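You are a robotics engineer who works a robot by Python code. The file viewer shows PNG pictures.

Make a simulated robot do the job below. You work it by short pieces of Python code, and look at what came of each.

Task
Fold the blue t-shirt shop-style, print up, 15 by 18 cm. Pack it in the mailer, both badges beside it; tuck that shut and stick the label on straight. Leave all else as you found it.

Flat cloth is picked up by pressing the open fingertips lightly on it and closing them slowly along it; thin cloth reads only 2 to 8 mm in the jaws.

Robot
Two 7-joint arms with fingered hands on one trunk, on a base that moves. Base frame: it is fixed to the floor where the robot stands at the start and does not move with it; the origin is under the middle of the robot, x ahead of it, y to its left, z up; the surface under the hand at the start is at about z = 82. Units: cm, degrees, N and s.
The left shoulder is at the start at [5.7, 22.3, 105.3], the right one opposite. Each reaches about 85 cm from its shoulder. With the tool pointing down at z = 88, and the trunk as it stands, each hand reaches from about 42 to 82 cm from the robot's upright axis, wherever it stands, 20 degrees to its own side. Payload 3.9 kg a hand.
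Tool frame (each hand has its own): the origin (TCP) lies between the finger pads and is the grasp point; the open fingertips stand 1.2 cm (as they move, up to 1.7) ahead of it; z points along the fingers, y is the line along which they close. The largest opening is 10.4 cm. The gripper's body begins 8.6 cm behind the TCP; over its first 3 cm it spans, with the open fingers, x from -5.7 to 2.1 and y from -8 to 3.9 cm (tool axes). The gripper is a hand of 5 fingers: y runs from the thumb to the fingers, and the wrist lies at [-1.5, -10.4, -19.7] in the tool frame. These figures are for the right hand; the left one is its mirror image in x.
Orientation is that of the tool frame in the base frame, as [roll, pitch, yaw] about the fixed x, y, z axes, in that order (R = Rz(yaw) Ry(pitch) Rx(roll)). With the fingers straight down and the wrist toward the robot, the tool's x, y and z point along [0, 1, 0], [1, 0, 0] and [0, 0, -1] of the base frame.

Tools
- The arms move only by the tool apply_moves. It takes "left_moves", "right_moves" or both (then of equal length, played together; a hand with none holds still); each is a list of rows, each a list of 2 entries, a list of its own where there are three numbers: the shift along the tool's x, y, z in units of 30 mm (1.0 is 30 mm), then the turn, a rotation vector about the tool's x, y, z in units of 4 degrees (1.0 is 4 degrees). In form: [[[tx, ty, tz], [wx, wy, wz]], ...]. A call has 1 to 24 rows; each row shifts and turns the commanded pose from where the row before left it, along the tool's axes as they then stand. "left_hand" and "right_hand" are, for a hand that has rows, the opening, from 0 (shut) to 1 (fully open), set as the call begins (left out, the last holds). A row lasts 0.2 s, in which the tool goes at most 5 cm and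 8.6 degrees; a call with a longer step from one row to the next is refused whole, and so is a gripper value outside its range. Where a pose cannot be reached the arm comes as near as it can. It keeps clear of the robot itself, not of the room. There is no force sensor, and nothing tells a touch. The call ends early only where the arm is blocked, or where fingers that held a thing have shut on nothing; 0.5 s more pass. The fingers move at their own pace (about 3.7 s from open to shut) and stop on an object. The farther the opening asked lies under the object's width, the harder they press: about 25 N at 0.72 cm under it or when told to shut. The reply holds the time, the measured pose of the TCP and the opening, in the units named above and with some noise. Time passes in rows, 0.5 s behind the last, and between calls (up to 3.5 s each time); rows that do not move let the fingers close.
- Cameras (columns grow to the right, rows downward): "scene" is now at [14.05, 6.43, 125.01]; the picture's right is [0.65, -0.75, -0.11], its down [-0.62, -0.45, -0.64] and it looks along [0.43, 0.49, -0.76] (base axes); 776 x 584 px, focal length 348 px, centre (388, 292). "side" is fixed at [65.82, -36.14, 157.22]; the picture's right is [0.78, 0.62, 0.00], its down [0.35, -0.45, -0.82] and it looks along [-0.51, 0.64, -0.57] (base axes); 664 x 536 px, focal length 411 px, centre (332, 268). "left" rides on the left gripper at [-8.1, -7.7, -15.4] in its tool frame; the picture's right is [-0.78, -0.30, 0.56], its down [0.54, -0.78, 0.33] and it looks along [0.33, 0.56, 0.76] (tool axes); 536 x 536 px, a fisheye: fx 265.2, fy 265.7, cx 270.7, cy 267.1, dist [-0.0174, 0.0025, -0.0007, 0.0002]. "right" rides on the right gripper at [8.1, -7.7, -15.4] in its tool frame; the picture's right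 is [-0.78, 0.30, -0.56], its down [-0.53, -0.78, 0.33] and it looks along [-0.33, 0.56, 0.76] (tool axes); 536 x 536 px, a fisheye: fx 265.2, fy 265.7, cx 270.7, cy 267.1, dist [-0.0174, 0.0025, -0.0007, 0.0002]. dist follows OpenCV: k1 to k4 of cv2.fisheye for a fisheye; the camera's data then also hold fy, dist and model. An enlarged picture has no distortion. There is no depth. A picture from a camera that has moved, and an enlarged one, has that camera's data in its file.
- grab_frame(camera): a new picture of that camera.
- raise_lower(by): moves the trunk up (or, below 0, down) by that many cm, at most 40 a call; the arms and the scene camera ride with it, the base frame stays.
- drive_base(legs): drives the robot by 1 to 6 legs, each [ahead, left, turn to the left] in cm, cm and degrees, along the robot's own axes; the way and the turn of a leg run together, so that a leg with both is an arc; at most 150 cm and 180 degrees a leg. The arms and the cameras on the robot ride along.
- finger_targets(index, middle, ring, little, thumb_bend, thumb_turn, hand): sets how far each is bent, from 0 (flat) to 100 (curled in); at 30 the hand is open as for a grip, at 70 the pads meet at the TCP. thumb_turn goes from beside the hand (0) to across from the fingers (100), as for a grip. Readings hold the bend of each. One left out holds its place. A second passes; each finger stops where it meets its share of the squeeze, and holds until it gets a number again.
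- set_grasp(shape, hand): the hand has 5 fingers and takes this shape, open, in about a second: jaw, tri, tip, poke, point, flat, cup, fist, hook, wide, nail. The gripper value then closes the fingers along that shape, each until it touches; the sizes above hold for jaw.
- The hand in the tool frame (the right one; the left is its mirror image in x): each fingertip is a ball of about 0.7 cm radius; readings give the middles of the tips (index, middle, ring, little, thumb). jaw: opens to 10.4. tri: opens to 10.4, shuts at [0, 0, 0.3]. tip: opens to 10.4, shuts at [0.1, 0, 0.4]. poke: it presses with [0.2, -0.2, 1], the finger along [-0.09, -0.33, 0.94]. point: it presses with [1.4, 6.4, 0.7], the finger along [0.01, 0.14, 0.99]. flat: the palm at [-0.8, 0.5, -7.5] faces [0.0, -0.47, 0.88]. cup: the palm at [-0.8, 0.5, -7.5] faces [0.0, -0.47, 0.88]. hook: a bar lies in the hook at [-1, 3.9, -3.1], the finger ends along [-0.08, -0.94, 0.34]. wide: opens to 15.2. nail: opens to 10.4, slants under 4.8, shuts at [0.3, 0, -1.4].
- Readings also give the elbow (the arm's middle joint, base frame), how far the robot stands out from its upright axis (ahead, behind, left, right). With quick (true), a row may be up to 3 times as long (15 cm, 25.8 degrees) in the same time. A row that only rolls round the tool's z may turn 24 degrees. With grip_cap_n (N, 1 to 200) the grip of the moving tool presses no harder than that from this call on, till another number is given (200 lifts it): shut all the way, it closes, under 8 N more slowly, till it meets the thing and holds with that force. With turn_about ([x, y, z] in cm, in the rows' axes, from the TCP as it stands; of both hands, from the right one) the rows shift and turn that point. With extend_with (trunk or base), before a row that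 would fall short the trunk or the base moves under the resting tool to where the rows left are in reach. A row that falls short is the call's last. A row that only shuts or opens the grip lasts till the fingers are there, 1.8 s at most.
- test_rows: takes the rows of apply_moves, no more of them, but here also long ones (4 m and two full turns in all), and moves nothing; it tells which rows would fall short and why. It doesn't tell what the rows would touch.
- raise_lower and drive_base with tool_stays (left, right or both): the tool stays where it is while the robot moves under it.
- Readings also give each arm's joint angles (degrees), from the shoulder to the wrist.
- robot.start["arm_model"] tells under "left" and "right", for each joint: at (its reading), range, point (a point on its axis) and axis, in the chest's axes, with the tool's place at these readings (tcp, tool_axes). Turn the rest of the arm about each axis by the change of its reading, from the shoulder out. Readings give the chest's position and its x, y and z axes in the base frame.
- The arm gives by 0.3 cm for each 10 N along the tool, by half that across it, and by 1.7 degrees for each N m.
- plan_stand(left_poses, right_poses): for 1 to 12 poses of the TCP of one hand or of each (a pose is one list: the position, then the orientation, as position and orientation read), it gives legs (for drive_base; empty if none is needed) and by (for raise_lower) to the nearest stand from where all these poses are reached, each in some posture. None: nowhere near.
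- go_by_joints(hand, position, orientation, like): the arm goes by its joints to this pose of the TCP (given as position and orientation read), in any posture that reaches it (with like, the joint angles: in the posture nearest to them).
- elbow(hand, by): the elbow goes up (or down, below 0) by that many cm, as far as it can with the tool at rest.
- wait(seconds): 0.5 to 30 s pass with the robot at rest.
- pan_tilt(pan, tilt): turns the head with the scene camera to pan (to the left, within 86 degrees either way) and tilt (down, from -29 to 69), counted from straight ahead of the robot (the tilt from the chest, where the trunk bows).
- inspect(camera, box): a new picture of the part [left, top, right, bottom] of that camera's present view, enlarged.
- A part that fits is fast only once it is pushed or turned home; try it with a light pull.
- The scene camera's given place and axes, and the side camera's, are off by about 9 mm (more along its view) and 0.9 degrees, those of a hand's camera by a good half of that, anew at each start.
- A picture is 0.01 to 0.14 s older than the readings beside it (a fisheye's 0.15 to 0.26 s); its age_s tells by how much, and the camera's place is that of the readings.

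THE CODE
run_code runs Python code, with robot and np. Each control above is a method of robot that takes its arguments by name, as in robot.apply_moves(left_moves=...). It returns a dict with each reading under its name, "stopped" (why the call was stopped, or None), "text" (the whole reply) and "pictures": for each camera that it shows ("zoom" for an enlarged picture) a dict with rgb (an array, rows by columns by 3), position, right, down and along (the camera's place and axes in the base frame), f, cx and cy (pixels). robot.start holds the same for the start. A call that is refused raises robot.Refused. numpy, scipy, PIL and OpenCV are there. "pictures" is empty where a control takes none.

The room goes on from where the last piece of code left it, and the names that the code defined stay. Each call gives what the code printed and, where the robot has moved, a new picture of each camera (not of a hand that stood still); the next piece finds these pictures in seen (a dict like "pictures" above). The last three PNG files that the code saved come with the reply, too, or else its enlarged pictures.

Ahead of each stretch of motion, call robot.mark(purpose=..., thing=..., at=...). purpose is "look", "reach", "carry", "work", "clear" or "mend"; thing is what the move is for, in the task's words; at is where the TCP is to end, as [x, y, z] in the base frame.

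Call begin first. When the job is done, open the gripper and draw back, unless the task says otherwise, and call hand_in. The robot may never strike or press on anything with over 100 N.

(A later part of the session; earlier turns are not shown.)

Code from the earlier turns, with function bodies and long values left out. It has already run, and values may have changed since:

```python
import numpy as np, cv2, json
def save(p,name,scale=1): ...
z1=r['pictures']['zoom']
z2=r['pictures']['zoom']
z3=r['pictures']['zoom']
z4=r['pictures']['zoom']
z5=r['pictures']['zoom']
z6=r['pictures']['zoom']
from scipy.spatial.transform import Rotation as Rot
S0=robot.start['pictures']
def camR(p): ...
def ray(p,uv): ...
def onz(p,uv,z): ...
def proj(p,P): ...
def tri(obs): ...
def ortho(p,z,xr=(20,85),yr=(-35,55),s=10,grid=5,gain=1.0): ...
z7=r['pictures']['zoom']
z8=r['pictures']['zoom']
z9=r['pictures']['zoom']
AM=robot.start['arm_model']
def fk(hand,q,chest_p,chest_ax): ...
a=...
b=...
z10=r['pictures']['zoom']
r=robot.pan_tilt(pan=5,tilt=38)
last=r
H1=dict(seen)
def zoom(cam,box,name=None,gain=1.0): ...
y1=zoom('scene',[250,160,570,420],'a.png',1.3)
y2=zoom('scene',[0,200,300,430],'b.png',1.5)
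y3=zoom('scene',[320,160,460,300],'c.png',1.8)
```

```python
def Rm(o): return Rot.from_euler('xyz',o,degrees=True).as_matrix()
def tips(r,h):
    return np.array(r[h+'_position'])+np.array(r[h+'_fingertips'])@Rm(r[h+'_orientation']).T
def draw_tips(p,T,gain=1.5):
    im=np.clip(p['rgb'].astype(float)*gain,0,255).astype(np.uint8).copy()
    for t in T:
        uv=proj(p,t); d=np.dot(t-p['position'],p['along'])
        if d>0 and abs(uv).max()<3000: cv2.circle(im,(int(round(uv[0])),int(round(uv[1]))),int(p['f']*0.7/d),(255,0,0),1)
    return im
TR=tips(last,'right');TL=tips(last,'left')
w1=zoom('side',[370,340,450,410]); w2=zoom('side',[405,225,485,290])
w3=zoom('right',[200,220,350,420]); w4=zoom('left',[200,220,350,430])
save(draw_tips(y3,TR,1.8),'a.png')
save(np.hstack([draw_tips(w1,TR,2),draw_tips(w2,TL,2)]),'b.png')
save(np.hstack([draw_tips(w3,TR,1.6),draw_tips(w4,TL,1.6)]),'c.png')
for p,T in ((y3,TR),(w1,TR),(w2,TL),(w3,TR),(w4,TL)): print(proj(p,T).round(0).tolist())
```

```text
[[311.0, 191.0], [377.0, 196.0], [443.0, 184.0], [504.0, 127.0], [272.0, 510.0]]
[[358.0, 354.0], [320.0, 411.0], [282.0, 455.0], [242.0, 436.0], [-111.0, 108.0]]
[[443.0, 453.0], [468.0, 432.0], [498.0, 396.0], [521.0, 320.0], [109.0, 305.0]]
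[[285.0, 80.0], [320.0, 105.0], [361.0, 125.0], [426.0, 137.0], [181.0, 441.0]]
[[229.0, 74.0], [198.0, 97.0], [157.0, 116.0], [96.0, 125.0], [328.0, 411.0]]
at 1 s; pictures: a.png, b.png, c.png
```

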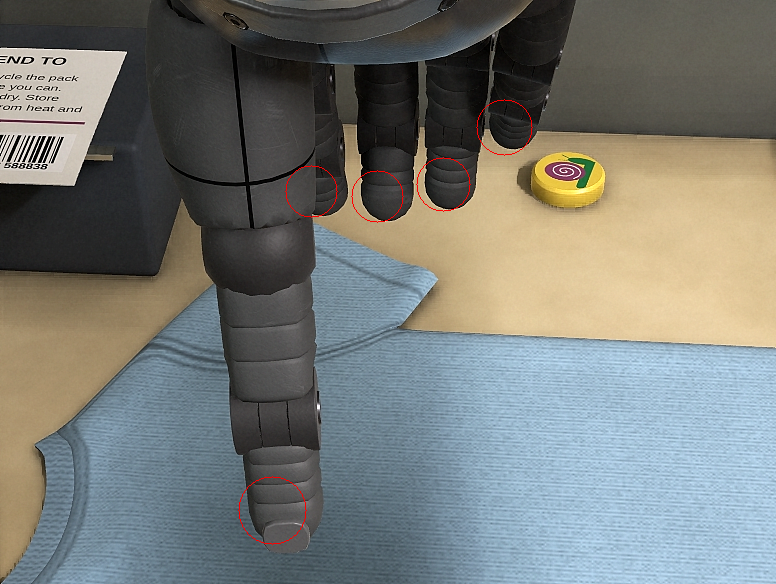

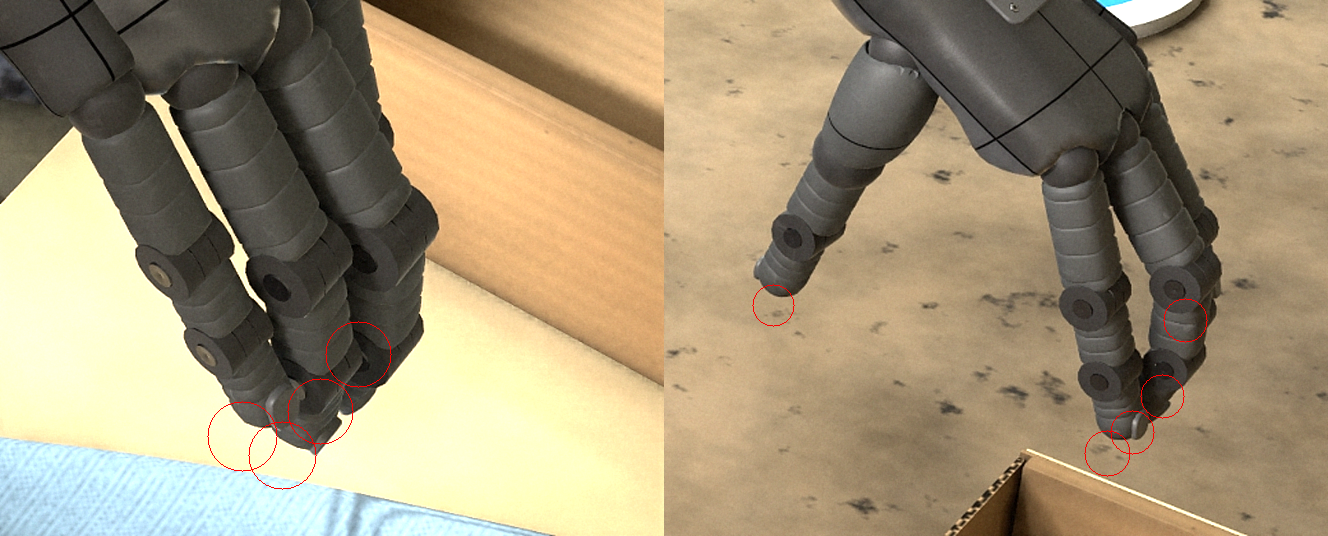

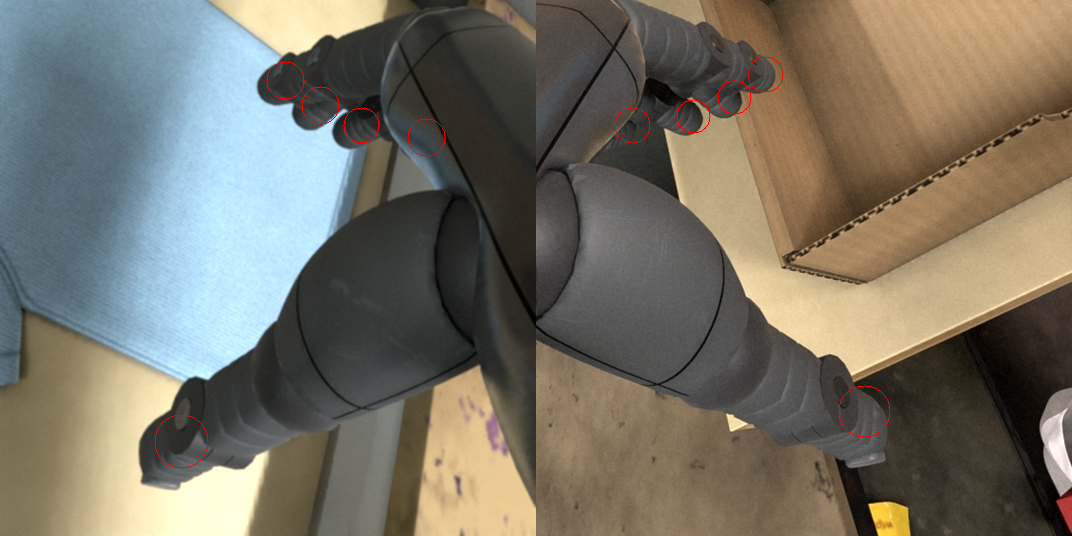

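```python
from scipy.optimize import least_squares
CAL={c:np.zeros(6) for c in ('scene','side','left','right')}
def fix(p,cam,cal=None):
    c=(cal or CAL)[cam]; R0=camR(p); q=dict(p)
    q['position']=np.array(p['position'],float)+R0.T@c[:3]
    R1=Rot.from_rotvec(np.radians(c[3:])).as_matrix()@R0
    q['right'],q['down'],q['along']=R1
    return q
OBS=[] # cam,pic,uv,name or xyz,sigma(cm)
def ob(name,*lst,sig=0.08):
    for cam,p,uv in lst: OBS.append((cam,{k:v for k,v in p.items() if k!='rgb'},uv,name,sig))
for i,uv in ((1,(386,196)),(2,(451,185)),(3,(514,125)),(4,(285,512))): ob(TR[i],('scene',y3,uv),sig=0.12)
for i,uv in ((2,(308,419)),(3,(260,398))): ob(TR[i],('side',w1,uv),sig=0.15)
for i,uv in ((0,(457,417)),(4,(116,276))): ob(TL[i],('side',w2,uv),sig=0.15)
for i,uv in ((0,(276,87)),(1,(312,112)),(2,(351,131)),(4,(167,452))): ob(TR[i],('right',w3,uv),sig=0.12)
for i,uv in ((0,(222,76)),(1,(188,100)),(2,(148,120)),(4,(322,425))): ob(TL[i],('left',w4,uv),sig=0.12)
ob('slv_n_out',('scene',z5,(330,432)),('side',z10,(414,61)),('right',z6,(161,445)),('scene',y1,(198,558)),sig=0.12)
ob('slv_n_in',('scene',z5,(450,439)),('side',z10,(405,181)),('right',z6,(252,428)),('scene',y1,(332,495)),sig=0.12)
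ob('pit_n',('scene',z5,(447,398)),('side',z10,(469,198)),('right',z6,(253,395)),('scene',y1,(313,446)),sig=0.1)
ob('hem_n',('side',z10,(240,500)),('scene',y1,(641,465)),sig=0.1)
ob('col_n',('scene',z5,(334,250)),('side',z1,(279,308)),('right',z6,(179,273)),('scene',y1,(121,326)),sig=0.12)
ob('col_f',('scene',z5,(379,197)),('side',z1,(354,352)),('right',z6,(220,230)),('scene',y1,(154,238)),sig=0.12)
ob('slv_f_out',('scene',z5,(528,144)),('side',z1,(500,533)),('right',z6,(320,203)),sig=0.2)
ob('slv_f_in',('right',z6,(342,243)),('scene',y3,(438,276)),sig=0.15)
ob('pit_f',('right',z6,(329,251)),('scene',y3,(400,328)),('side',z3,(146,522)),sig=0.15)
ob('T_bx_br',('scene',z4,(498,423)),('side',z2,(311,497)),('right',z6,(159,228)),('scene',y2,(681,217)),sig=0.15)
ob('bx_br_top',('scene',z4,(505,361)),('side',z2,(329,438)),('right',z6,(161,186)),('scene',y2,(650,127)),sig=0.15)
ob('bx_fl_top',('scene',z4,(148,382)),('side',z2,(231,195)),('left',w4,(247,263)),sig=0.12)
ob('bx_fr_top',('scene',z4,(359,503)),('left',z7,(376,300)),('scene',y2,(484,432)),sig=0.12)
ob('T_bx_fr',('scene',z4,(364,562)),('left',z7,(352,342)),('scene',y2,(551,511)),sig=0.12)
ob('T_bx_fl',('left',w4,(328,283)),('scene',y2,(80,472)),sig=0.15)
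ob('bx_in_bl',('scene',z4,(306,342)),('scene',y2,(320,198)),('left',S0['left'],(261,220)),sig=0.2)
ob('lab_nr',('side',z3,(274,218)),('right',z6,(272,166)),('scene',z5,(442,99)),('scene',y3,(75,186)),sig=0.1)
ob('lab_fr',('side',z3,(529,352)),('right',z6,(304,130)),('scene',z5,(486,48)),('scene',y3,(127,52)),sig=0.1)
ob('lab_fl',('side',z3,(553,235)),('right',z6,(262,93)),('scene',z5,(417,33)),('scene',y1,(117,26)),sig=0.1)
ob('lab_nl',('side',z3,(313,117)),('scene',y1,(86,97)),sig=0.1)
ob('Lwing',('scene',z4,(223,93)),('side',z9,(422,156)),('left',z8,(166,206)),sig=0.15)
ob('Rwing',('scene',z4,(616,161)),('side',z9,(188,505)),('right',z6,(257,66)),sig=0.15)
ob('T_disp',('side',z3,(289,362)),('right',z6,(277,193)),('scene',y3,(157,276)),('scene',z5,(455,146)),sig=0.2)
ob('T_corner_fl',('scene',z4,(88,420)),('left',w4,(193,430)),sig=0.15)
ob('yel',('right',z6,(379,231)),('scene',y3,(567,171)),('left',z7,(303,119)),sig=0.15)
def BA(verbose=True):
    names=sorted({o[3] for o in OBS if isinstance(o[3],str)}); cams=list(CAL)
    X0=[]
    for n in names:
        X0.append(tri([(fix(o[1],o[0]),o[2]) for o in OBS if isinstance(o[3],str) and o[3]==n])[0])
    x0=np.concatenate([np.concatenate([CAL[c] for c in cams]),[82.3],np.ravel(X0)])
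    def f(x):
        cal={c:x[6*i:6*i+6] for i,c in enumerate(cams)}; zt=x[24]; X=x[25:].reshape(-1,3); res=[]
        for c in cams:
            k=1 if c in('scene','side') else 0.55
            res+=list(cal[c][:3]/(np.array([.5,.5,.8])*k))+list(cal[c][3:]/(0.55*k))
        for cam,p,uv,n,sig in OBS:
            P=X[names.index(n)] if isinstance(n,str) else n
            o,d=ray(fix(p,cam,cal),uv); res+=list(np.cross(P-o,d)/sig)
        for i,n in enumerate(names):
            if n.startswith('T_'): res.append((X[i,2]-zt)/0.1)
        return np.array(res)
    s=least_squares(f,x0,loss='soft_l1',f_scale=1.5); x=s.x
    for i,c in enumerate(cams): CAL[c]=x[6*i:6*i+6]
    PT={n:x[25:].reshape(-1,3)[i] for i,n in enumerate(names)}
    cov=np.linalg.inv(s.jac.T@s.jac)
    if verbose:
        print('table',x[24].round(2),'+-',np.sqrt(cov[24,24]).round(2),'cost',s.cost)
        for c in cams: print(c,CAL[c].round(2))
        for n in names: print(n,PT[n].round(2),[round(float(np.linalg.norm(np.cross(PT[n]-ray(fix(o[1],o[0]),o[2])[0],ray(fix(o[1],o[0]),o[2])[1]))),2) for o in OBS if isinstance(o[3],str) and o[3]==n])
    return PT,x[24]
PT,ZT=BA()
print('hem far',onz(fix(y1,'scene'),(591,189),ZT+0.5))
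print('bench',onz(fix(H1['scene'],'scene'),(617,478),89),onz(fix(H1['scene'],'scene'),(521,165),89), tri([(fix(H1['scene'],'scene'),(617,478)),(fix(H1['side'],'side'),(224,472))]))
save(ortho(fix(H1['scene'],'scene'),ZT+0.5,xr=(25,92),yr=(-25,60),s=11,gain=1.3),'a.png')
```

```text
table 82.24 +- 0.17 cost 31.377368568036704
scene [-0.16 -0.13 -0.57  0.38  0.17 -0.28]
side [-0.31  0.34  0.05  0.3   0.03 -0.22]
left [ 0.23 -0.16  0.49  0.12 -0.01  0.12]
right [ 0.22 -0.39 -0.05  0.4  -0.3  -0.08]
Lwing [ 56.31  58.88 107.82] [0.16, 0.06, 0.09]
Rwing [ 56.07  20.74 107.92] [0.19, 0.05, 0.14]
T_bx_br [56.19 26.44 82.23] [0.17, 0.27, 0.17, 0.13]
T_bx_fl [34.89 53.33 82.24] [0.01, 0.02]
T_bx_fr [34.82 26.57 82.24] [0.07, 0.01, 0.07]
T_corner_fl [31.15 64.31 82.24] [0.05, 0.05]
T_disp [73.49 18.15 82.25] [0.1, 0.23, 0.1, 0.07]
bx_br_top [56.23 26.44 90.08] [0.12, 0.17, 0.02, 0.15]
bx_fl_top [34.93 53.23 90.08] [0.06, 0.06, 0.02]
bx_fr_top [34.9  26.59 90.21] [0.08, 0.06, 0.02]
bx_in_bl [55.46 51.98 82.87] [0.1, 0.03, 0.11]
col_f [61.11 21.04 82.34] [0.06, 0.06, 0.26, 0.06]
col_n [52.2  21.32 81.95] [0.16, 0.18, 0.01, 0.05]
hem_n [ 42.93 -14.49  82.52] [0.02, 0.02]
lab_fl [81.48 27.99 89.56] [0.1, 0.11, 0.07, 0.17]
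lab_fr [81.43 20.16 89.71] [0.01, 0.05, 0.02, 0.06]
lab_nl [70.03 27.6  89.61] [0.07, 0.07]
lab_nr [70.05 20.13 89.55] [0.03, 0.0, 0.05, 0.02]
pit_f [70.07  5.77 82.3 ] [0.01, 0.01, 0.01]
pit_n [42.79  5.97 82.36] [0.06, 0.06, 0.07, 0.05]
slv_f_in [73.43  4.28 82.71] [0.15, 0.15]
slv_f_out [78.08 11.65 82.33] [0.27, 0.1, 0.29]
slv_n_in [39.35  4.38 82.71] [0.09, 0.06, 0.13, 0.09]
slv_n_out [34.77 11.82 82.26] [0.14, 0.06, 0.11, 0.15]
yel [82.99 -1.88 82.67] [0.18, 0.13, 0.04]
hem far [ 69.22446401 -14.73458571  82.74078611]
bench [ 27.51427822 -19.00255876  89.        ] [ 87.9422322 -20.0216489  89.       ] (array([ 27.83, -18.99,  88.57]), array([0.3, 0.3]))
at 1 s; pictures: a.png
```

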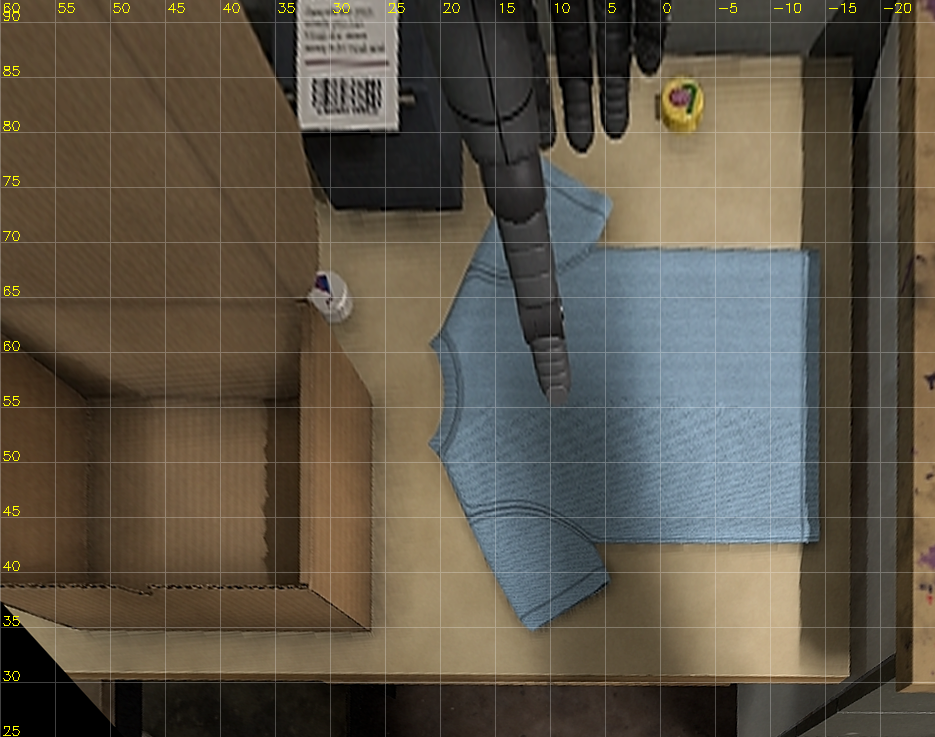

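```python
from scipy.spatial.transform import Slerp
from scipy.interpolate import PchipInterpolator, CubicSpline
R0=np.array([[0,1,0],[1,0,0],[0,0,-1.]]).T
def ori(a=0,pitch=0,roll=0):
    # a: heading of tool y (deg, left +); pitch>0: fingertips swing toward tool +y; roll>0: fingertips swing toward tool +x
    return Rot.from_euler('z',a,degrees=True).as_matrix()@R0@Rot.from_euler('x',-pitch,degrees=True).as_matrix()@Rot.from_euler('y',roll,degrees=True).as_matrix()
def eul(R): return Rot.from_matrix(R).as_euler('xyz',degrees=True).tolist()
def pose(p,R): return list(map(float,p))+eul(R)
CMD={h:(np.array(last[h+'_position'],float),Rm(last[h+'_orientation'])) for h in('left','right')}
def rows_from(start,poses):
    p,R=start; out=[]
    for q,Q in poses:
        out.append([(R.T@(np.asarray(q,float)-p)/3).tolist(),(np.degrees(Rot.from_matrix(R.T@Q).as_rotvec())/4).tolist()]); p,R=np.asarray(q,float),Q
    return out
def spline(start,wps,n=None,vmax=3.5,wmax=7.0,ease=True):
    P=np.array([start[0]]+[w[0] for w in wps],float); Rs=[start[1]]+[w[1] for w in wps]
    d=[max(np.linalg.norm(P[i+1]-P[i])/vmax,np.degrees(Rot.from_matrix(Rs[i].T@Rs[i+1]).magnitude())/wmax,1e-3) for i in range(len(wps))]
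    t=np.concatenate([[0],np.cumsum(d)])
    if n is None: n=max(1,int(np.ceil(t[-1]*(1.3 if ease else 1.05))))
    u=np.arange(1,n+1)/n
    if ease:
        g=np.linspace(0,1,201); v=np.minimum(1,np.minimum(g,1-g)/0.2+0.15); c=np.concatenate([[0],np.cumsum((v[1:]+v[:-1])/2)]); u=np.interp(u,g,c/c[-1])
    s=np.clip(u*t[-1],0,t[-1])
    f=PchipInterpolator(t,P); sl=Slerp(t,Rot.from_matrix(Rs))
    return [(f(x),sl(x).as_matrix()) for x in s]
def both(lw,rw,**k):
    n=max(len(spline(CMD['left'],lw,**k)),len(spline(CMD['right'],rw,**k)))
    k=dict(k); k['n']=n
    return spline(CMD['left'],lw,**k),spline(CMD['right'],rw,**k)
def report(r,hs=('left','right')):
    print('t',r['clock'],'stopped:',r['stopped'])
    for h in hs:
        p=np.array(r[h+'_position']); e=np.degrees(Rot.from_matrix(Rm(r[h+'_orientation'])@CMD[h][1].T).as_rotvec())
        print(' ',h,p,'err',(p-CMD[h][0]).round(2),e.round(1),'open',r[h+'_opening'],'bend',r[h+'_bend'],'elbow',r[h+'_elbow'],'q',r[h+'_joint angles'])
        print('     tips',tips(r,h).round(2).tolist())
def go(L=None,R=None,lh=None,rh=None,quiet=False,**kw):
    global last
    n=len(L if L is not None else R)
    for i in range(0,n,24):
        a={}
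        if L is not None:
            a['left_moves']=rows_from(CMD['left'],L[i:i+24])
            if lh is not None: a['left_hand']=lh
        if R is not None:
            a['right_moves']=rows_from(CMD['right'],R[i:i+24])
            if rh is not None: a['right_hand']=rh
        r=robot.apply_moves(**a,**kw); last=r
        if L is not None: CMD['left']=(np.array(L[i:i+24][-1][0],float),L[i:i+24][-1][1])
        if R is not None: CMD['right']=(np.array(R[i:i+24][-1][0],float),R[i:i+24][-1][1])
        if r['stopped']: print(r['text']); break
    if not quiet: report(r,[h for h,x in(('left',L),('right',R)) if x is not None])
    return r
def sync(*hs):
    for h in hs or ('left','right'): CMD[h]=(np.array(last[h+'_position'],float),Rm(last[h+'_orientation']))
def test(L=None,R=None):
    a={}
    if L is not None: a['left_moves']=rows_from(CMD['left'],L)
    if R is not None: a['right_moves']=rows_from(CMD['right'],R)
    r=robot.test_rows(**a); print(r['text']); return r
print(eul(ori()))
r=test(L=[((38,30,97),ori(-8)),((37.5,14,93),ori(-8)),((37.5,10.5,83.5),ori(-8)),((49,10.5,92),ori(-8)),((60,10.5,85),ori(-8,-20))],
       R=[((44,-6,96),ori(10)),((44,-11,88),ori(10)),((44,-11,83.5),ori(10)),((49,-11,87),ori(10)),((53,-11,85),ori(10,-20))])
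print(r.keys())
print(robot.plan_stand(left_poses=[pose((37.5,10.5,83.5),ori(-8)),pose((60,10.5,85),ori(-8,-20))],right_poses=[pose((44,-11,83.5),ori(10))])['text'])
print(robot.plan_stand(left_poses=[pose((75.5,10.5,83.5),ori(-8)),pose((53,10.5,85),ori(-8,10))],right_poses=[pose((68.5,-11,83.5),ori(10))])['text'])
print(robot.plan_stand(left_poses=[pose((37.5,10.5,83.5),ori(-8)),pose((75.5,10.5,83.5),ori(-8))],right_poses=[pose((44,-11,83.5),ori(10))])['text'])
print(robot.plan_stand(right_poses=[pose((83,-2,83.5),ori(10))])['text'])
```

```text
[180.0, 0.0, 90.0]
left hand would fall short: row 3, 5 (row 3: joint 4 at its end (1 is at the shoulder); short by 7.9 cm and 0.0 degrees; another posture of the arm reaches the last pose; with extend_with the robot looks for a place from which the rows are in reach)
left fingertips at the last pose, as now bent (base frame): [[65.2, 9.0, 82.9], [65.5, 10.7, 82.7], [65.9, 12.4, 83.1], [66.5, 13.8, 85.0], [54.4, 11.1, 86.9]]
right fingertips at the last pose, as now bent (base frame): [[58.1, -9.6, 82.8], [58.5, -11.3, 82.7], [58.9, -12.9, 83.1], [59.6, -14.3, 84.9], [47.4, -12.1, 86.9]]
dict_keys(['stopped', 'text', 'left hand would fall short', 'left fingertips at the last pose, as now bent (base frame)', 'right fingertips at the last pose, as now bent (base frame)', 'pictures'])
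legs: [[7.5, 0.0, 0.0]]
by: 10.0
legs: [[7.5, 0.0, 0.0]]
by: -10.0
legs: [[7.5, 15.0, 0.0], [0.0, 0.0, -15.0]]
by: 0.0
legs: [[15.0, 7.5, 0.0]]
by: -10.0
at 1 s; pictures: scene, side
```

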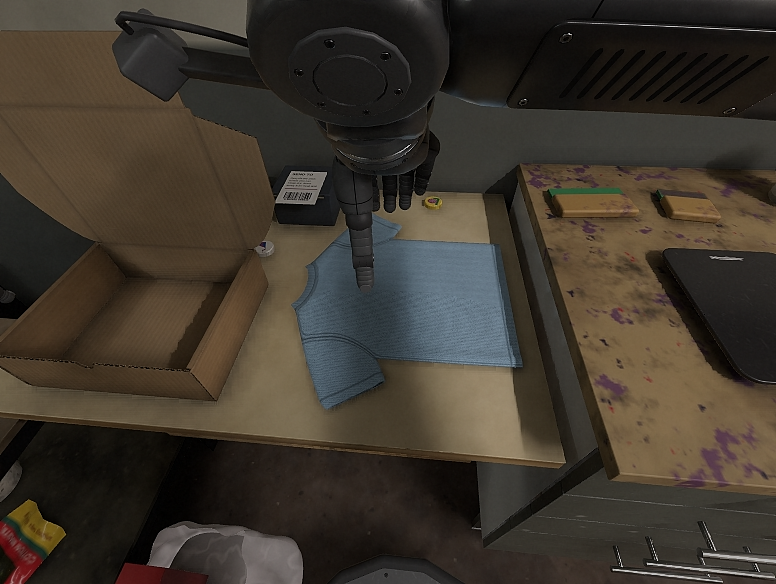

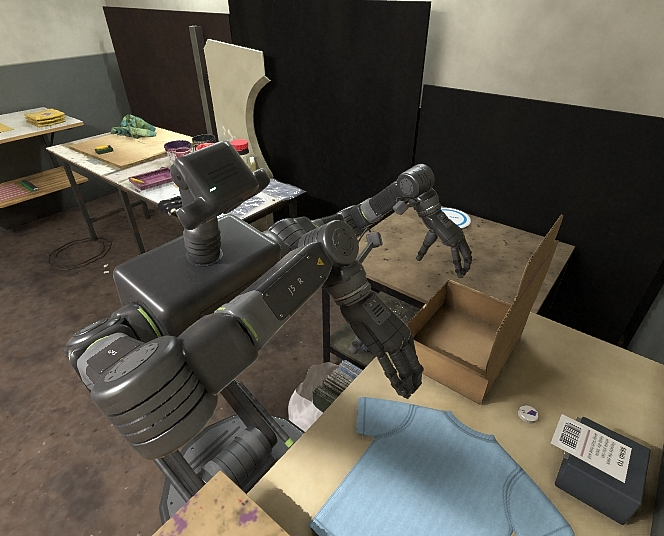

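```python
def ik(hand,p,R,q0,cp,ca,wq=0.002):
    rg=np.array(AM[hand]['range']); q0=np.clip(q0,rg[:,0]+1.1,rg[:,1]-1.1)
    def f(q):
        t,T,_,_=fk(hand,q,cp,ca)
        return np.concatenate([t-p,np.degrees(Rot.from_matrix(T@R.T).as_rotvec())*0.3,wq*(q-q0)])
    s=least_squares(f,q0,bounds=(rg[:,0]+1,rg[:,1]-1),xtol=1e-6,ftol=1e-6)
    return s.x,np.linalg.norm(s.fun[:6])
def ik_all(hand,p,R,cp,ca,n=25,seed=0):
    rg=np.array(AM[hand]['range']); rs=np.random.RandomState(seed); out=[]
    for i in range(n):
        q,e=ik(hand,np.array(p,float),R,rs.uniform(rg[:,0],rg[:,1]),cp,ca,wq=0.0005)
        if e<0.1:
            m=np.min(np.minimum(q-rg[:,0],rg[:,1]-q)); out.append((round(m),q.round(0).tolist(),fk(hand,q,cp,ca)[2][3].round(0).tolist()))
    return sorted(out,reverse=True)
cp=np.array(last['chest position']);ca=np.array(last['chest axes'])
def track(hand,poses,q,cp,ca,show=True):
    q=np.array(q,float)
    for p,R in poses:
        q,e=ik(hand,np.array(p,float),R,q,cp,ca); pts=fk(hand,q,cp,ca)[2]
        if show: print('  ',np.round(p,1),'e',round(e,2),'q',q.round(0),'elb',pts[3].round(0),'wr',pts[5].round(0))
    return q
for dx,dz in ((0,0),(-5,0),(0,10),(-3,10)):
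    print(dx,dz)
    track('left',[((38,40,97),ori(-8)),((38,30,97),ori(-8)),((38,20,95),ori(-8)),((37.5,14,91),ori(-8)),((37.5,10.5,83.5),ori(-8)),((42,10.5,90),ori(-8)),((49,10.5,92),ori(-8)),((60,10.5,85),ori(-8,-15)),((75,10.5,83.5),ori(-8))],last['left_joint angles'],cp+[dx,0,dz],ca)
for x in ik_all('left',(37.5,10.5,83.5),ori(-8),cp,ca): print(x)
```

```text
0 0
   [38 40 97] e 0.0 q [-23.  80.  63. 126.  88. -85.  20.] elb [  4.  55. 102.] wr [ 28.  43. 117.]
   [38 30 97] e 0.0 q [-25.  94.  61. 137.  86. -78.  44.] elb [  9.  55. 108.] wr [ 28.  33. 117.]
   [38 20 95] e 0.0 q [-33. 115.  63. 143.  80. -71.  71.] elb [ 17.  51. 116.] wr [ 28.  23. 115.]
   [37.5 14.  91. ] e 0.58 q [-42. 131.  64. 143.  72. -70.  90.] elb [ 24.  46. 119.] wr [ 28.  17. 111.]
   [37.5 10.5 83.5] e 0.27 q [-57. 142.  61. 143.  52. -73. 106.] elb [ 31.  41. 115.] wr [ 28.  13. 103.]
   [42.  10.5 90. ] e 0.0 q [-50. 139.  67. 135.  67. -70.  92.] elb [ 28.  42. 118.] wr [ 32.  13. 110.]
   [49.  10.5 92. ] e 0.0 q [-51. 141.  68. 120.  72. -66.  79.] elb [ 29.  41. 118.] wr [ 39.  13. 112.]
   [60.  10.5 85. ] e 3.0 q [-65. 146.  69.  91.  84. -56.  53.] elb [ 33.  39. 112.] wr [ 52.  16. 106.]
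   [75.  10.5 83.5] e 8.83 q [-65. 146.  59.  82.  68. -27.  61.] elb [ 33.  39. 112.] wr [ 56.  22. 102.]
-5 0
   [38 40 97] e 0.0 q [-29.  89.  61. 118.  88. -76.  21.] elb [  2.  55. 106.] wr [ 28.  43. 117.]
   [38 30 97] e 0.0 q [-31. 102.  61. 128.  85. -72.  43.] elb [  7.  54. 111.] wr [ 28.  33. 117.]
   [38 20 95] e 0.0 q [-38. 119.  63. 133.  78. -68.  67.] elb [ 14.  50. 117.] wr [ 28.  23. 115.]
   [37.5 14.  91. ] e 0.0 q [-46. 132.  64. 135.  69. -67.  84.] elb [ 20.  45. 118.] wr [ 27.  17. 111.]
   [37.5 10.5 83.5] e 0.0 q [-58. 141.  61. 134.  53. -68.  98.] elb [ 26.  42. 114.] wr [ 27.  13. 103.]
   [42.  10.5 90. ] e 0.0 q [-52. 140.  67. 125.  67. -66.  84.] elb [ 24.  42. 117.] wr [ 32.  13. 110.]
   [49.  10.5 92. ] e 0.0 q [-54. 144.  68. 109.  73. -62.  72.] elb [ 26.  40. 117.] wr [ 39.  13. 112.]
   [60.  10.5 85. ] e 5.29 q [-65. 146.  67.  86.  85. -49.  49.] elb [ 28.  39. 112.] wr [ 49.  19. 106.]
   [75.  10.5 83.5] e 12.15 q [-65. 146.  57.  78.  66. -22.  61.] elb [ 28.  39. 112.] wr [ 52.  23. 102.]
0 10
   [38 40 97] e 0.0 q [-24.  70.  48. 130.  74. -75.  17.] elb [  1.  54. 106.] wr [ 28.  43. 117.]
   [38 30 97] e 0.0 q [-29.  89.  42. 142.  66. -67.  48.] elb [  7.  55. 115.] wr [ 28.  33. 117.]
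   [38 20 95] e 1.12 q [-46. 118.  51. 143.  58. -63.  80.] elb [ 20.  51. 124.] wr [ 30.  23. 115.]
   [37.5 14.  91. ] e 0.78 q [-60. 134.  56. 143.  46. -70. 100.] elb [ 29.  45. 123.] wr [ 29.  17. 111.]
   [37.5 10.5 83.5] e 1.32 q [-65. 146.  44. 139.  28. -64. 118.] elb [ 33.  39. 121.] wr [ 28.  15. 104.]
   [42.  10.5 90. ] e 0.0 q [-57. 146.  51. 134.  45. -63. 107.] elb [ 32.  39. 125.] wr [ 32.  13. 110.]
   [49.  10.5 92. ] e 0.0 q [-56. 146.  54. 121.  54. -56.  94.] elb [ 32.  39. 126.] wr [ 39.  13. 112.]
   [60.  10.5 85. ] e 5.43 q [-65. 146.  53.  95.  76. -37.  64.] elb [ 33.  39. 122.] wr [ 50.  19. 107.]
   [75.  10.5 83.5] e 12.56 q [-65. 146.  47.  85.  50. -18.  82.] elb [ 33.  39. 121.] wr [ 54.  24. 106.]
-3 10
   [38 40 97] e 0.0 q [-28.  78.  47. 125.  75. -67.  20.] elb [  1.  55. 110.] wr [ 28.  43. 117.]
   [38 30 97] e 0.0 q [-34.  96.  45. 136.  67. -62.  49.] elb [  7.  55. 118.] wr [ 28.  33. 117.]
   [38 20 95] e 0.0 q [-48. 119.  52. 140.  55. -62.  81.] elb [ 18.  50. 123.] wr [ 28.  23. 115.]
   [37.5 14.  91. ] e 0.0 q [-60. 134.  56. 140.  45. -67.  98.] elb [ 25.  45. 123.] wr [ 27.  17. 111.]
   [37.5 10.5 83.5] e 1.07 q [-65. 146.  45. 133.  31. -61. 114.] elb [ 30.  39. 121.] wr [ 28.  15. 104.]
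   [42.  10.5 90. ] e 0.0 q [-57. 146.  52. 129.  47. -60. 103.] elb [ 29.  39. 125.] wr [ 32.  13. 110.]
   [49.  10.5 92. ] e 0.0 q [-59. 146.  57. 115.  57. -55.  87.] elb [ 29.  39. 124.] wr [ 39.  13. 112.]
   [60.  10.5 85. ] e 6.83 q [-65. 146.  52.  92.  77. -33.  61.] elb [ 30.  39. 122.] wr [ 49.  20. 108.]
   [75.  10.5 83.5] e 14.52 q [-65. 146.  47.  83.  49. -17.  82.] elb [ 30.  39. 121.] wr [ 52.  24. 106.]
at 1 s; pictures: none, as the robot has not moved
```

```python
for nm,h,p,R,d in (('near sleeve','left',(37.5,10.5,83.5),ori(-8),(-4,0,0)),('near end','left',(60,10.5,85),ori(-8,-15),(-4,0,0)),('far sleeve','left',(75.5,10.5,83.5),ori(0),(0,0,0)),('far sleeve','left',(75.5,10.5,83.5),ori(0),(7,0,0)),('yellow','right',(82.5,-1.9,83.5),ori(10),(7,0,0))):
    print(nm,d)
    for x in ik_all(h,p,R,cp+d,ca,n=20)[:8]: print('   ',x)
track('right',[((44,-3,99),ori(5)),((44,-11,90),ori(10)),((44,-11,83.5),ori(10)),((49,-11,87),ori(10)),((53,-11,85),ori(10,-20))],last['right_joint angles'],cp+[-4,0,0],ca)
r=test(R=[((55,0,100),ori(10)),((70,-2,90),ori(10)),((75,-2,83.5),ori(10)),((78,-2,83.5),ori(10)),((82.5,-1.9,83.5),ori(10))])
```

```text
near sleeve (-4, 0, 0)
    (8, [85.0, 44.0, -80.0, 136.0, -134.0, 92.0, -100.0], [26.0, 43.0, 99.0])
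    (8, [80.0, 43.0, -74.0, 136.0, -135.0, 95.0, -103.0], [26.0, 43.0, 97.0])
    (8, [73.0, 41.0, -67.0, 136.0, -137.0, 99.0, -107.0], [25.0, 42.0, 95.0])
    (1, [50.0, 27.0, -42.0, 136.0, 29.0, -114.0, 52.0], [22.0, 36.0, 84.0])
    (1, [50.0, 27.0, -42.0, 136.0, 29.0, -114.0, 52.0], [22.0, 36.0, 84.0])
    (1, [50.0, 27.0, -42.0, 136.0, 29.0, -114.0, 52.0], [22.0, 36.0, 84.0])
    (1, [50.0, 27.0, -42.0, 136.0, 29.0, -114.0, 52.0], [22.0, 36.0, 84.0])
    (1, [50.0, 27.0, -42.0, 136.0, -151.0, 114.0, -128.0], [22.0, 36.0, 84.0])
near end (-4, 0, 0)
    (29, [116.0, 19.0, -118.0, 68.0, -81.0, 59.0, -140.0], [32.0, 31.0, 113.0])
    (29, [94.0, 22.0, -77.0, 68.0, -112.0, 81.0, -143.0], [33.0, 33.0, 103.0])
    (27, [89.0, 20.0, -68.0, 68.0, -119.0, 85.0, -145.0], [33.0, 32.0, 100.0])
    (25, [85.0, 18.0, -59.0, 68.0, 54.0, -90.0, 32.0], [33.0, 31.0, 98.0])
    (16, [75.0, 10.0, -38.0, 68.0, 35.0, -99.0, 23.0], [32.0, 27.0, 94.0])
    (15, [74.0, 8.0, -33.0, 68.0, 30.0, -100.0, 21.0], [32.0, 26.0, 93.0])
    (14, [74.0, 9.0, -35.0, 68.0, -148.0, 100.0, -158.0], [32.0, 26.0, 93.0])
    (14, [73.0, 6.0, -29.0, 68.0, 26.0, -101.0, 18.0], [32.0, 25.0, 92.0])
far sleeve (0, 0, 0)
    (29, [84.0, 6.0, -50.0, 42.0, 34.0, -69.0, 28.0], [38.0, 24.0, 98.0])
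    (28, [94.0, 10.0, -80.0, 42.0, -121.0, 61.0, -144.0], [38.0, 26.0, 102.0])
    (28, [83.0, 5.0, -46.0, 42.0, 30.0, -70.0, 26.0], [38.0, 23.0, 98.0])
    (23, [87.0, 8.0, -60.0, 42.0, -138.0, 67.0, -149.0], [38.0, 25.0, 99.0])
    (21, [109.0, 6.0, -126.0, 42.0, -80.0, 44.0, -140.0], [38.0, 24.0, 110.0])
    (21, [79.0, -2.0, -23.0, 42.0, 11.0, -73.0, 18.0], [37.0, 20.0, 95.0])
    (19, [78.0, -4.0, -19.0, 42.0, 7.0, -73.0, 16.0], [37.0, 20.0, 95.0])
    (11, [77.0, -12.0, 4.0, 42.0, -13.0, -73.0, 6.0], [36.0, 16.0, 95.0])
far sleeve (7, 0, 0)
    (39, [107.0, 22.0, -108.0, 72.0, -111.0, 56.0, -119.0], [44.0, 33.0, 109.0])
    (37, [92.0, 23.0, -80.0, 72.0, -127.0, 70.0, -128.0], [43.0, 33.0, 101.0])
    (36, [80.0, 19.0, -59.0, 72.0, 39.0, -79.0, 43.0], [43.0, 31.0, 96.0])
    (31, [72.0, 13.0, -43.0, 72.0, 26.0, -84.0, 34.0], [42.0, 28.0, 92.0])
    (27, [84.0, 21.0, -66.0, 72.0, -137.0, 76.0, -133.0], [43.0, 32.0, 98.0])
    (27, [67.0, 6.0, -30.0, 72.0, 15.0, -88.0, 26.0], [41.0, 25.0, 89.0])
    (25, [65.0, 2.0, -23.0, 72.0, 9.0, -89.0, 21.0], [41.0, 23.0, 88.0])
    (4, [69.0, 9.0, -35.0, 72.0, -160.0, 86.0, -151.0], [42.0, 26.0, 90.0])
yellow (7, 0, 0)
    (17, [105.0, -5.0, -124.0, 27.0, -71.0, 46.0, -155.0], [45.0, -18.0, 107.0])
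    (16, [95.0, -3.0, -78.0, 27.0, -117.0, 57.0, -156.0], [45.0, -18.0, 103.0])
    (16, [88.0, -7.0, -44.0, 27.0, 32.0, -63.0, 17.0], [45.0, -17.0, 100.0])
    (16, [88.0, -7.0, -46.0, 27.0, 34.0, -63.0, 18.0], [45.0, -17.0, 100.0])
    (11, [90.0, -6.0, -54.0, 27.0, -139.0, 61.0, -161.0], [45.0, -17.0, 101.0])
    (11, [85.0, -12.0, -18.0, 27.0, 9.0, -65.0, 10.0], [44.0, -15.0, 99.0])
    (11, [85.0, -12.0, -21.0, 27.0, 11.0, -65.0, 11.0], [44.0, -15.0, 99.0])
    (9, [88.0, -7.0, -42.0, 27.0, -150.0, 63.0, -163.0], [45.0, -17.0, 100.0])
   [44 -3 99] e 0.0 q [121.  27. -89. 112.  76. -87.  81.] elb [ 30. -35. 116.] wr [ 34.  -5. 119.]
   [ 44 -11  90] e 0.0 q [112.  44. -96. 123.  64. -76.  74.] elb [ 26. -44. 111.] wr [ 34. -14. 110.]
   [ 44.  -11.   83.5] e 0.0 q [ 105.   44. -100.  124.   53.  -72.   78.] elb [ 27. -43. 107.] wr [ 34. -14. 103.]
   [ 49 -11  87] e 0.0 q [108.  41. -97. 113.  61. -70.  69.] elb [ 28. -42. 109.] wr [ 39. -14. 107.]
   [ 53 -11  85] e 0.0 q [104.  29. -93.  84.  82. -77.  46.] elb [ 31. -37. 107.] wr [ 50. -13. 107.]
right hand would fall short: row 4, 5 (row 4: the arm is stretched; short by 1.4 cm and 0.0 degrees; no clear posture reaches the last pose from here; it does with the base 10.0 cm ahead and 0.0 to the left and the trunk moved by -15.0; with extend_with the robot looks for a place from which the rows are in reach)
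right fingertips at the last pose, as now bent (base frame): [[88.1, -0.4, 83.4], [88.5, -2.1, 83.3], [88.7, -3.8, 83.7], [88.8, -5.3, 85.5], [76.6, -3.0, 83.4]]
at 1 s; pictures: scene, side
```

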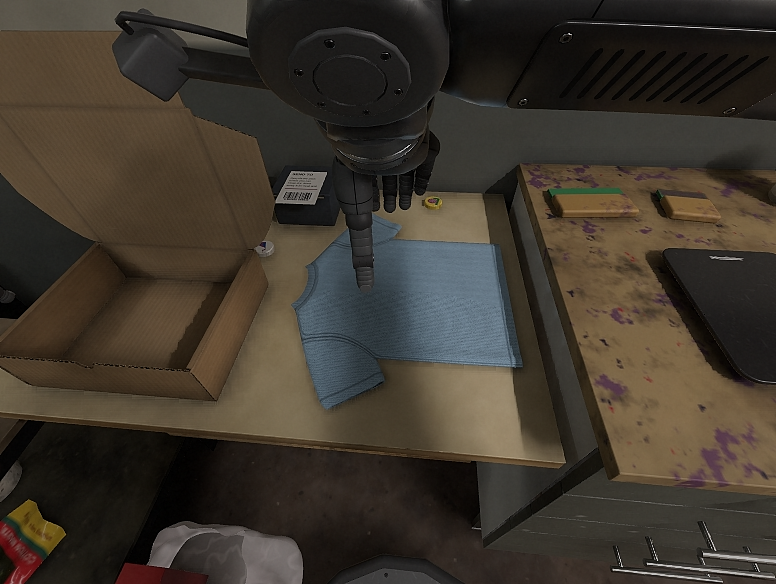

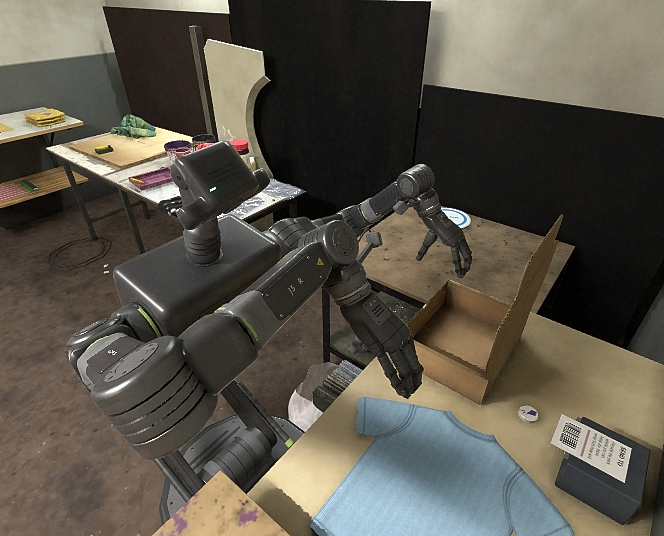

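```python
cpb=cp+[-4,0,0]
q0=np.array(last['left_joint angles'])
for tgt,R in (((37.5,12,90),ori(-8)),((38,14,95),ori(-8))):
    q1,e=ik('left',np.array(tgt),R,np.array([90,44,-80,136,50,-88,80.]),cpb,ca); print(q1.round(0),e)
    for u in np.linspace(0,1,9):
        t,T,pts,_=fk('left',q0+(q1-q0)*u,cpb,ca); print('  ',t.round(1),'z',T[:,2].round(2),'elb',pts[3].round(0),'wr',pts[5].round(0))
```

```text
[ 96.  46. -76. 137.  60. -93.  78.] 0.00024168838883609935
   [29.4 48.8 96.6] z [-0.  0. -1.] elb [-3. 53. 96.] wr [ 19.  50. 116.]
   [31.9 44.6 93.6] z [-0.02 -0.12 -0.99] elb [-0. 53. 93.] wr [ 22.  48. 113.]
   [34.5 39.2 91.7] z [-0.04 -0.21 -0.98] elb [ 3. 52. 91.] wr [ 25.  45. 111.]
   [36.9 33.1 90.8] z [-0.07 -0.27 -0.96] elb [ 8. 51. 90.] wr [ 28.  40. 110.]
   [38.4 26.8 90.8] z [-0.09 -0.29 -0.95] elb [12. 50. 91.] wr [ 30.  35. 110.]
   [38.9 20.9 91.1] z [-0.1  -0.27 -0.96] elb [17. 49. 92.] wr [ 31.  29. 110.]
   [38.6 16.1 91.2] z [-0.09 -0.21 -0.97] elb [20. 47. 95.] wr [ 30.  23. 111.]
   [37.9 13.  90.8] z [-0.06 -0.12 -0.99] elb [24. 46. 99.] wr [ 29.  18. 111.]
   [37.5 12.  90. ] z [ 0.  0. -1.] elb [ 26.  45. 104.] wr [ 27.  15. 110.]
[101.  49. -70. 134.  70. -95.  73.] 0.0004658647117797441
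   [29.4 48.8 96.6] z [-0.  0. -1.] elb [-3. 53. 96.] wr [ 19.  50. 116.]
   [31.9 44.5 94.4] z [-0.01 -0.12 -0.99] elb [-0. 53. 93.] wr [ 22.  48. 114.]
   [34.5 39.3 93.3] z [-0.02 -0.22 -0.98] elb [ 4. 52. 92.] wr [ 25.  45. 112.]
   [36.7 33.5 93.1] z [-0.04 -0.28 -0.96] elb [ 8. 51. 91.] wr [ 27.  41. 112.]
   [38.2 27.6 93.7] z [-0.06 -0.3  -0.95] elb [12. 50. 92.] wr [ 29.  36. 112.]
   [38.8 22.2 94.5] z [-0.08 -0.27 -0.96] elb [17. 49. 94.] wr [ 30.  31. 113.]
   [38.7 17.8 95.1] z [-0.07 -0.21 -0.97] elb [20. 48. 97.] wr [ 30.  25. 114.]
   [38.2 14.9 95.2] z [-0.05 -0.12 -0.99] elb [ 23.  47. 102.] wr [ 29.  21. 115.]
   [38. 14. 95.] z [ 0.  0. -1.] elb [ 24.  46. 107.] wr [ 28.  17. 115.]
at 1 s; pictures: none, as the robot has not moved
```

```python
robot.mark(purpose='reach',thing='blue t-shirt',at=[43.0,-11,85.5])
last=robot.drive_base(legs=[[-4,-0.3,0]]); sync(); print(last['robot x, y, heading'],last['stopped'],last['chest position'])
R=spline(CMD['right'],[((41.5,-5,98),ori(6)),((43,-10.5,90),ori(10)),((43,-11,85.5),ori(10))])
r=go(R=R,rh=0.29)
print(r['right_fingertips'])
P1=r['pictures']
```

```text
[-3.87, -0.5, -0.2] None [-2.24, -0.11, 105.88]
t 6.1 stopped: None
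  right [ 42.97 -11.04  85.64] err [-0.03 -0.04  0.14] [-0.1  0.2 -0.3] open 3.09 bend [59.0, 59.0, 58.0, 58.0, 57.0, 100.0] elbow [26.6, -43.9, 108.1] q [106.4, 43.7, -97.5, 125.8, 56.4, -75.2, 78.4]
     tips [[45.08, -10.08, 85.21], [45.29, -11.73, 85.15], [45.75, -13.28, 85.68], [46.14, -14.86, 86.83], [40.73, -11.42, 85.35]]
[[0.59, 2.24, 0.42], [-1.07, 2.17, 0.48], [-2.68, 2.36, -0.04], [-4.3, 2.48, -1.19], [0.0, -2.27, 0.3]]
at 6 s; pictures: scene, right, left, side
```

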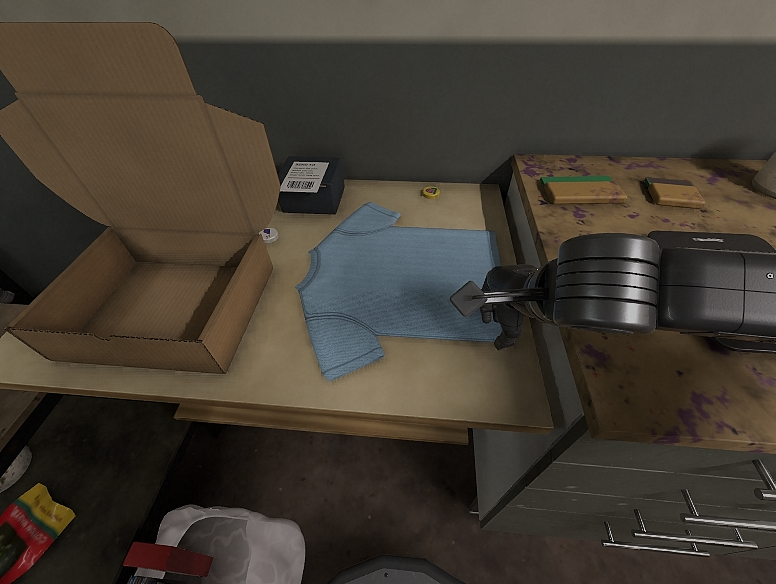

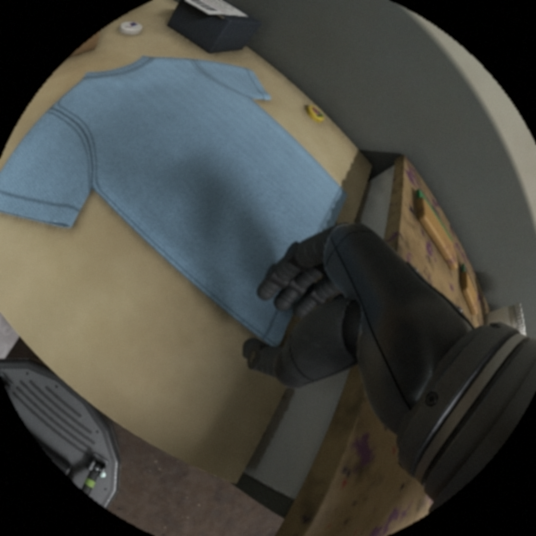

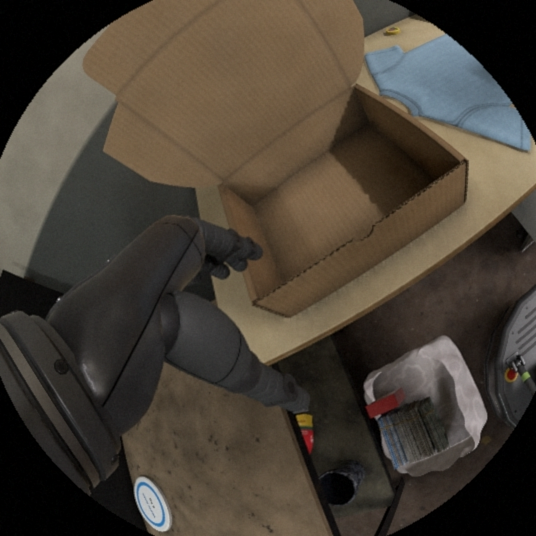

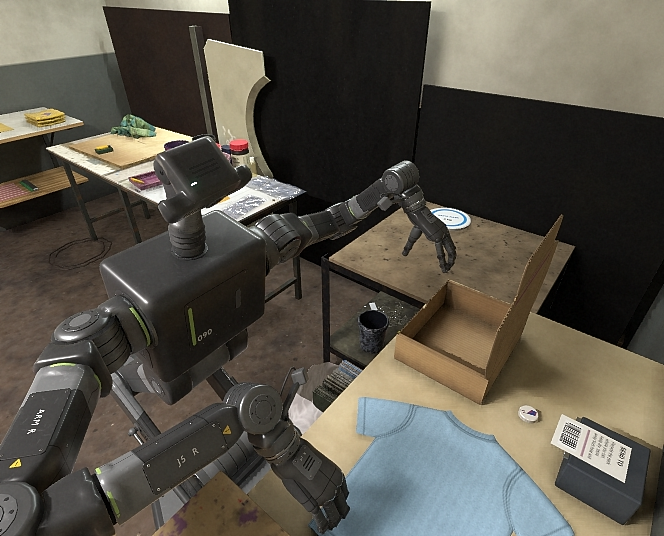

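```python
P1=dict(seen)
v_lid=zoom('scene',[0,10,300,260]); v_box=zoom('scene',[0,190,300,400]); v_lab=zoom('scene',[245,140,375,250]); v_shirt=zoom('scene',[280,170,540,390])
v_rh=zoom('right',[200,230,360,390]); v_r2=zoom('right',[20,20,280,280]); v_l=zoom('left',[80,20,400,320]); v_sbox=zoom('side',[380,250,540,410])
robot.mark(purpose='reach',thing='blue t-shirt',at=[38,14,97])
q1,e=ik('left',np.array([38,14,97.]),ori(-8),np.array([100,48,-72,134,68,-93,73.]),last['chest position'],last['chest axes']); print(q1.round(0),e)
last=robot.go_by_joints(hand='left',position=[38,14,97],orientation=eul(ori(-8)),like=q1.round(1).tolist())
CMD['left']=(np.array([38,14,97.]),ori(-8)); report(last)
save(v_lid,'a.png'); save(v_lab,'b.png'); save(v_rh,'c.png')
```

```text
[104.  50. -69. 133.  73. -96.  71.] 0.0001300371612645768
t 11.2 stopped: None
  left [38.01 13.99 96.95] err [ 0.01 -0.01 -0.05] [-0.  -0.1  0. ] open 10.38 bend [30.0, 30.0, 30.0, 30.0, 30.0, 97.0] elbow [24.3, 45.6, 107.6] q [103.4, 49.4, -67.7, 133.1, 73.1, -96.5, 71.5]
     tips [[43.68, 12.56, 96.66], [44.02, 14.21, 96.51], [44.37, 15.95, 96.95], [44.29, 17.42, 98.88], [32.15, 14.79, 96.8]]
  right [ 42.98 -11.13  85.57] err [-0.02 -0.13  0.07] [-0.1  0.2 -0.3] open 3.09 bend [58.0, 59.0, 58.0, 58.0, 57.0, 100.0] elbow [26.5, -43.9, 108.1] q [106.4, 43.7, -97.5, 126.0, 56.3, -75.3, 78.5]
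     tips [[45.09, -10.17, 85.14], [45.3, -11.82, 85.08], [45.76, -13.37, 85.61], [46.15, -14.95, 86.76], [40.74, -11.51, 85.28]]
at 11 s; pictures: scene, left, side, a.png, b.png, c.png
```

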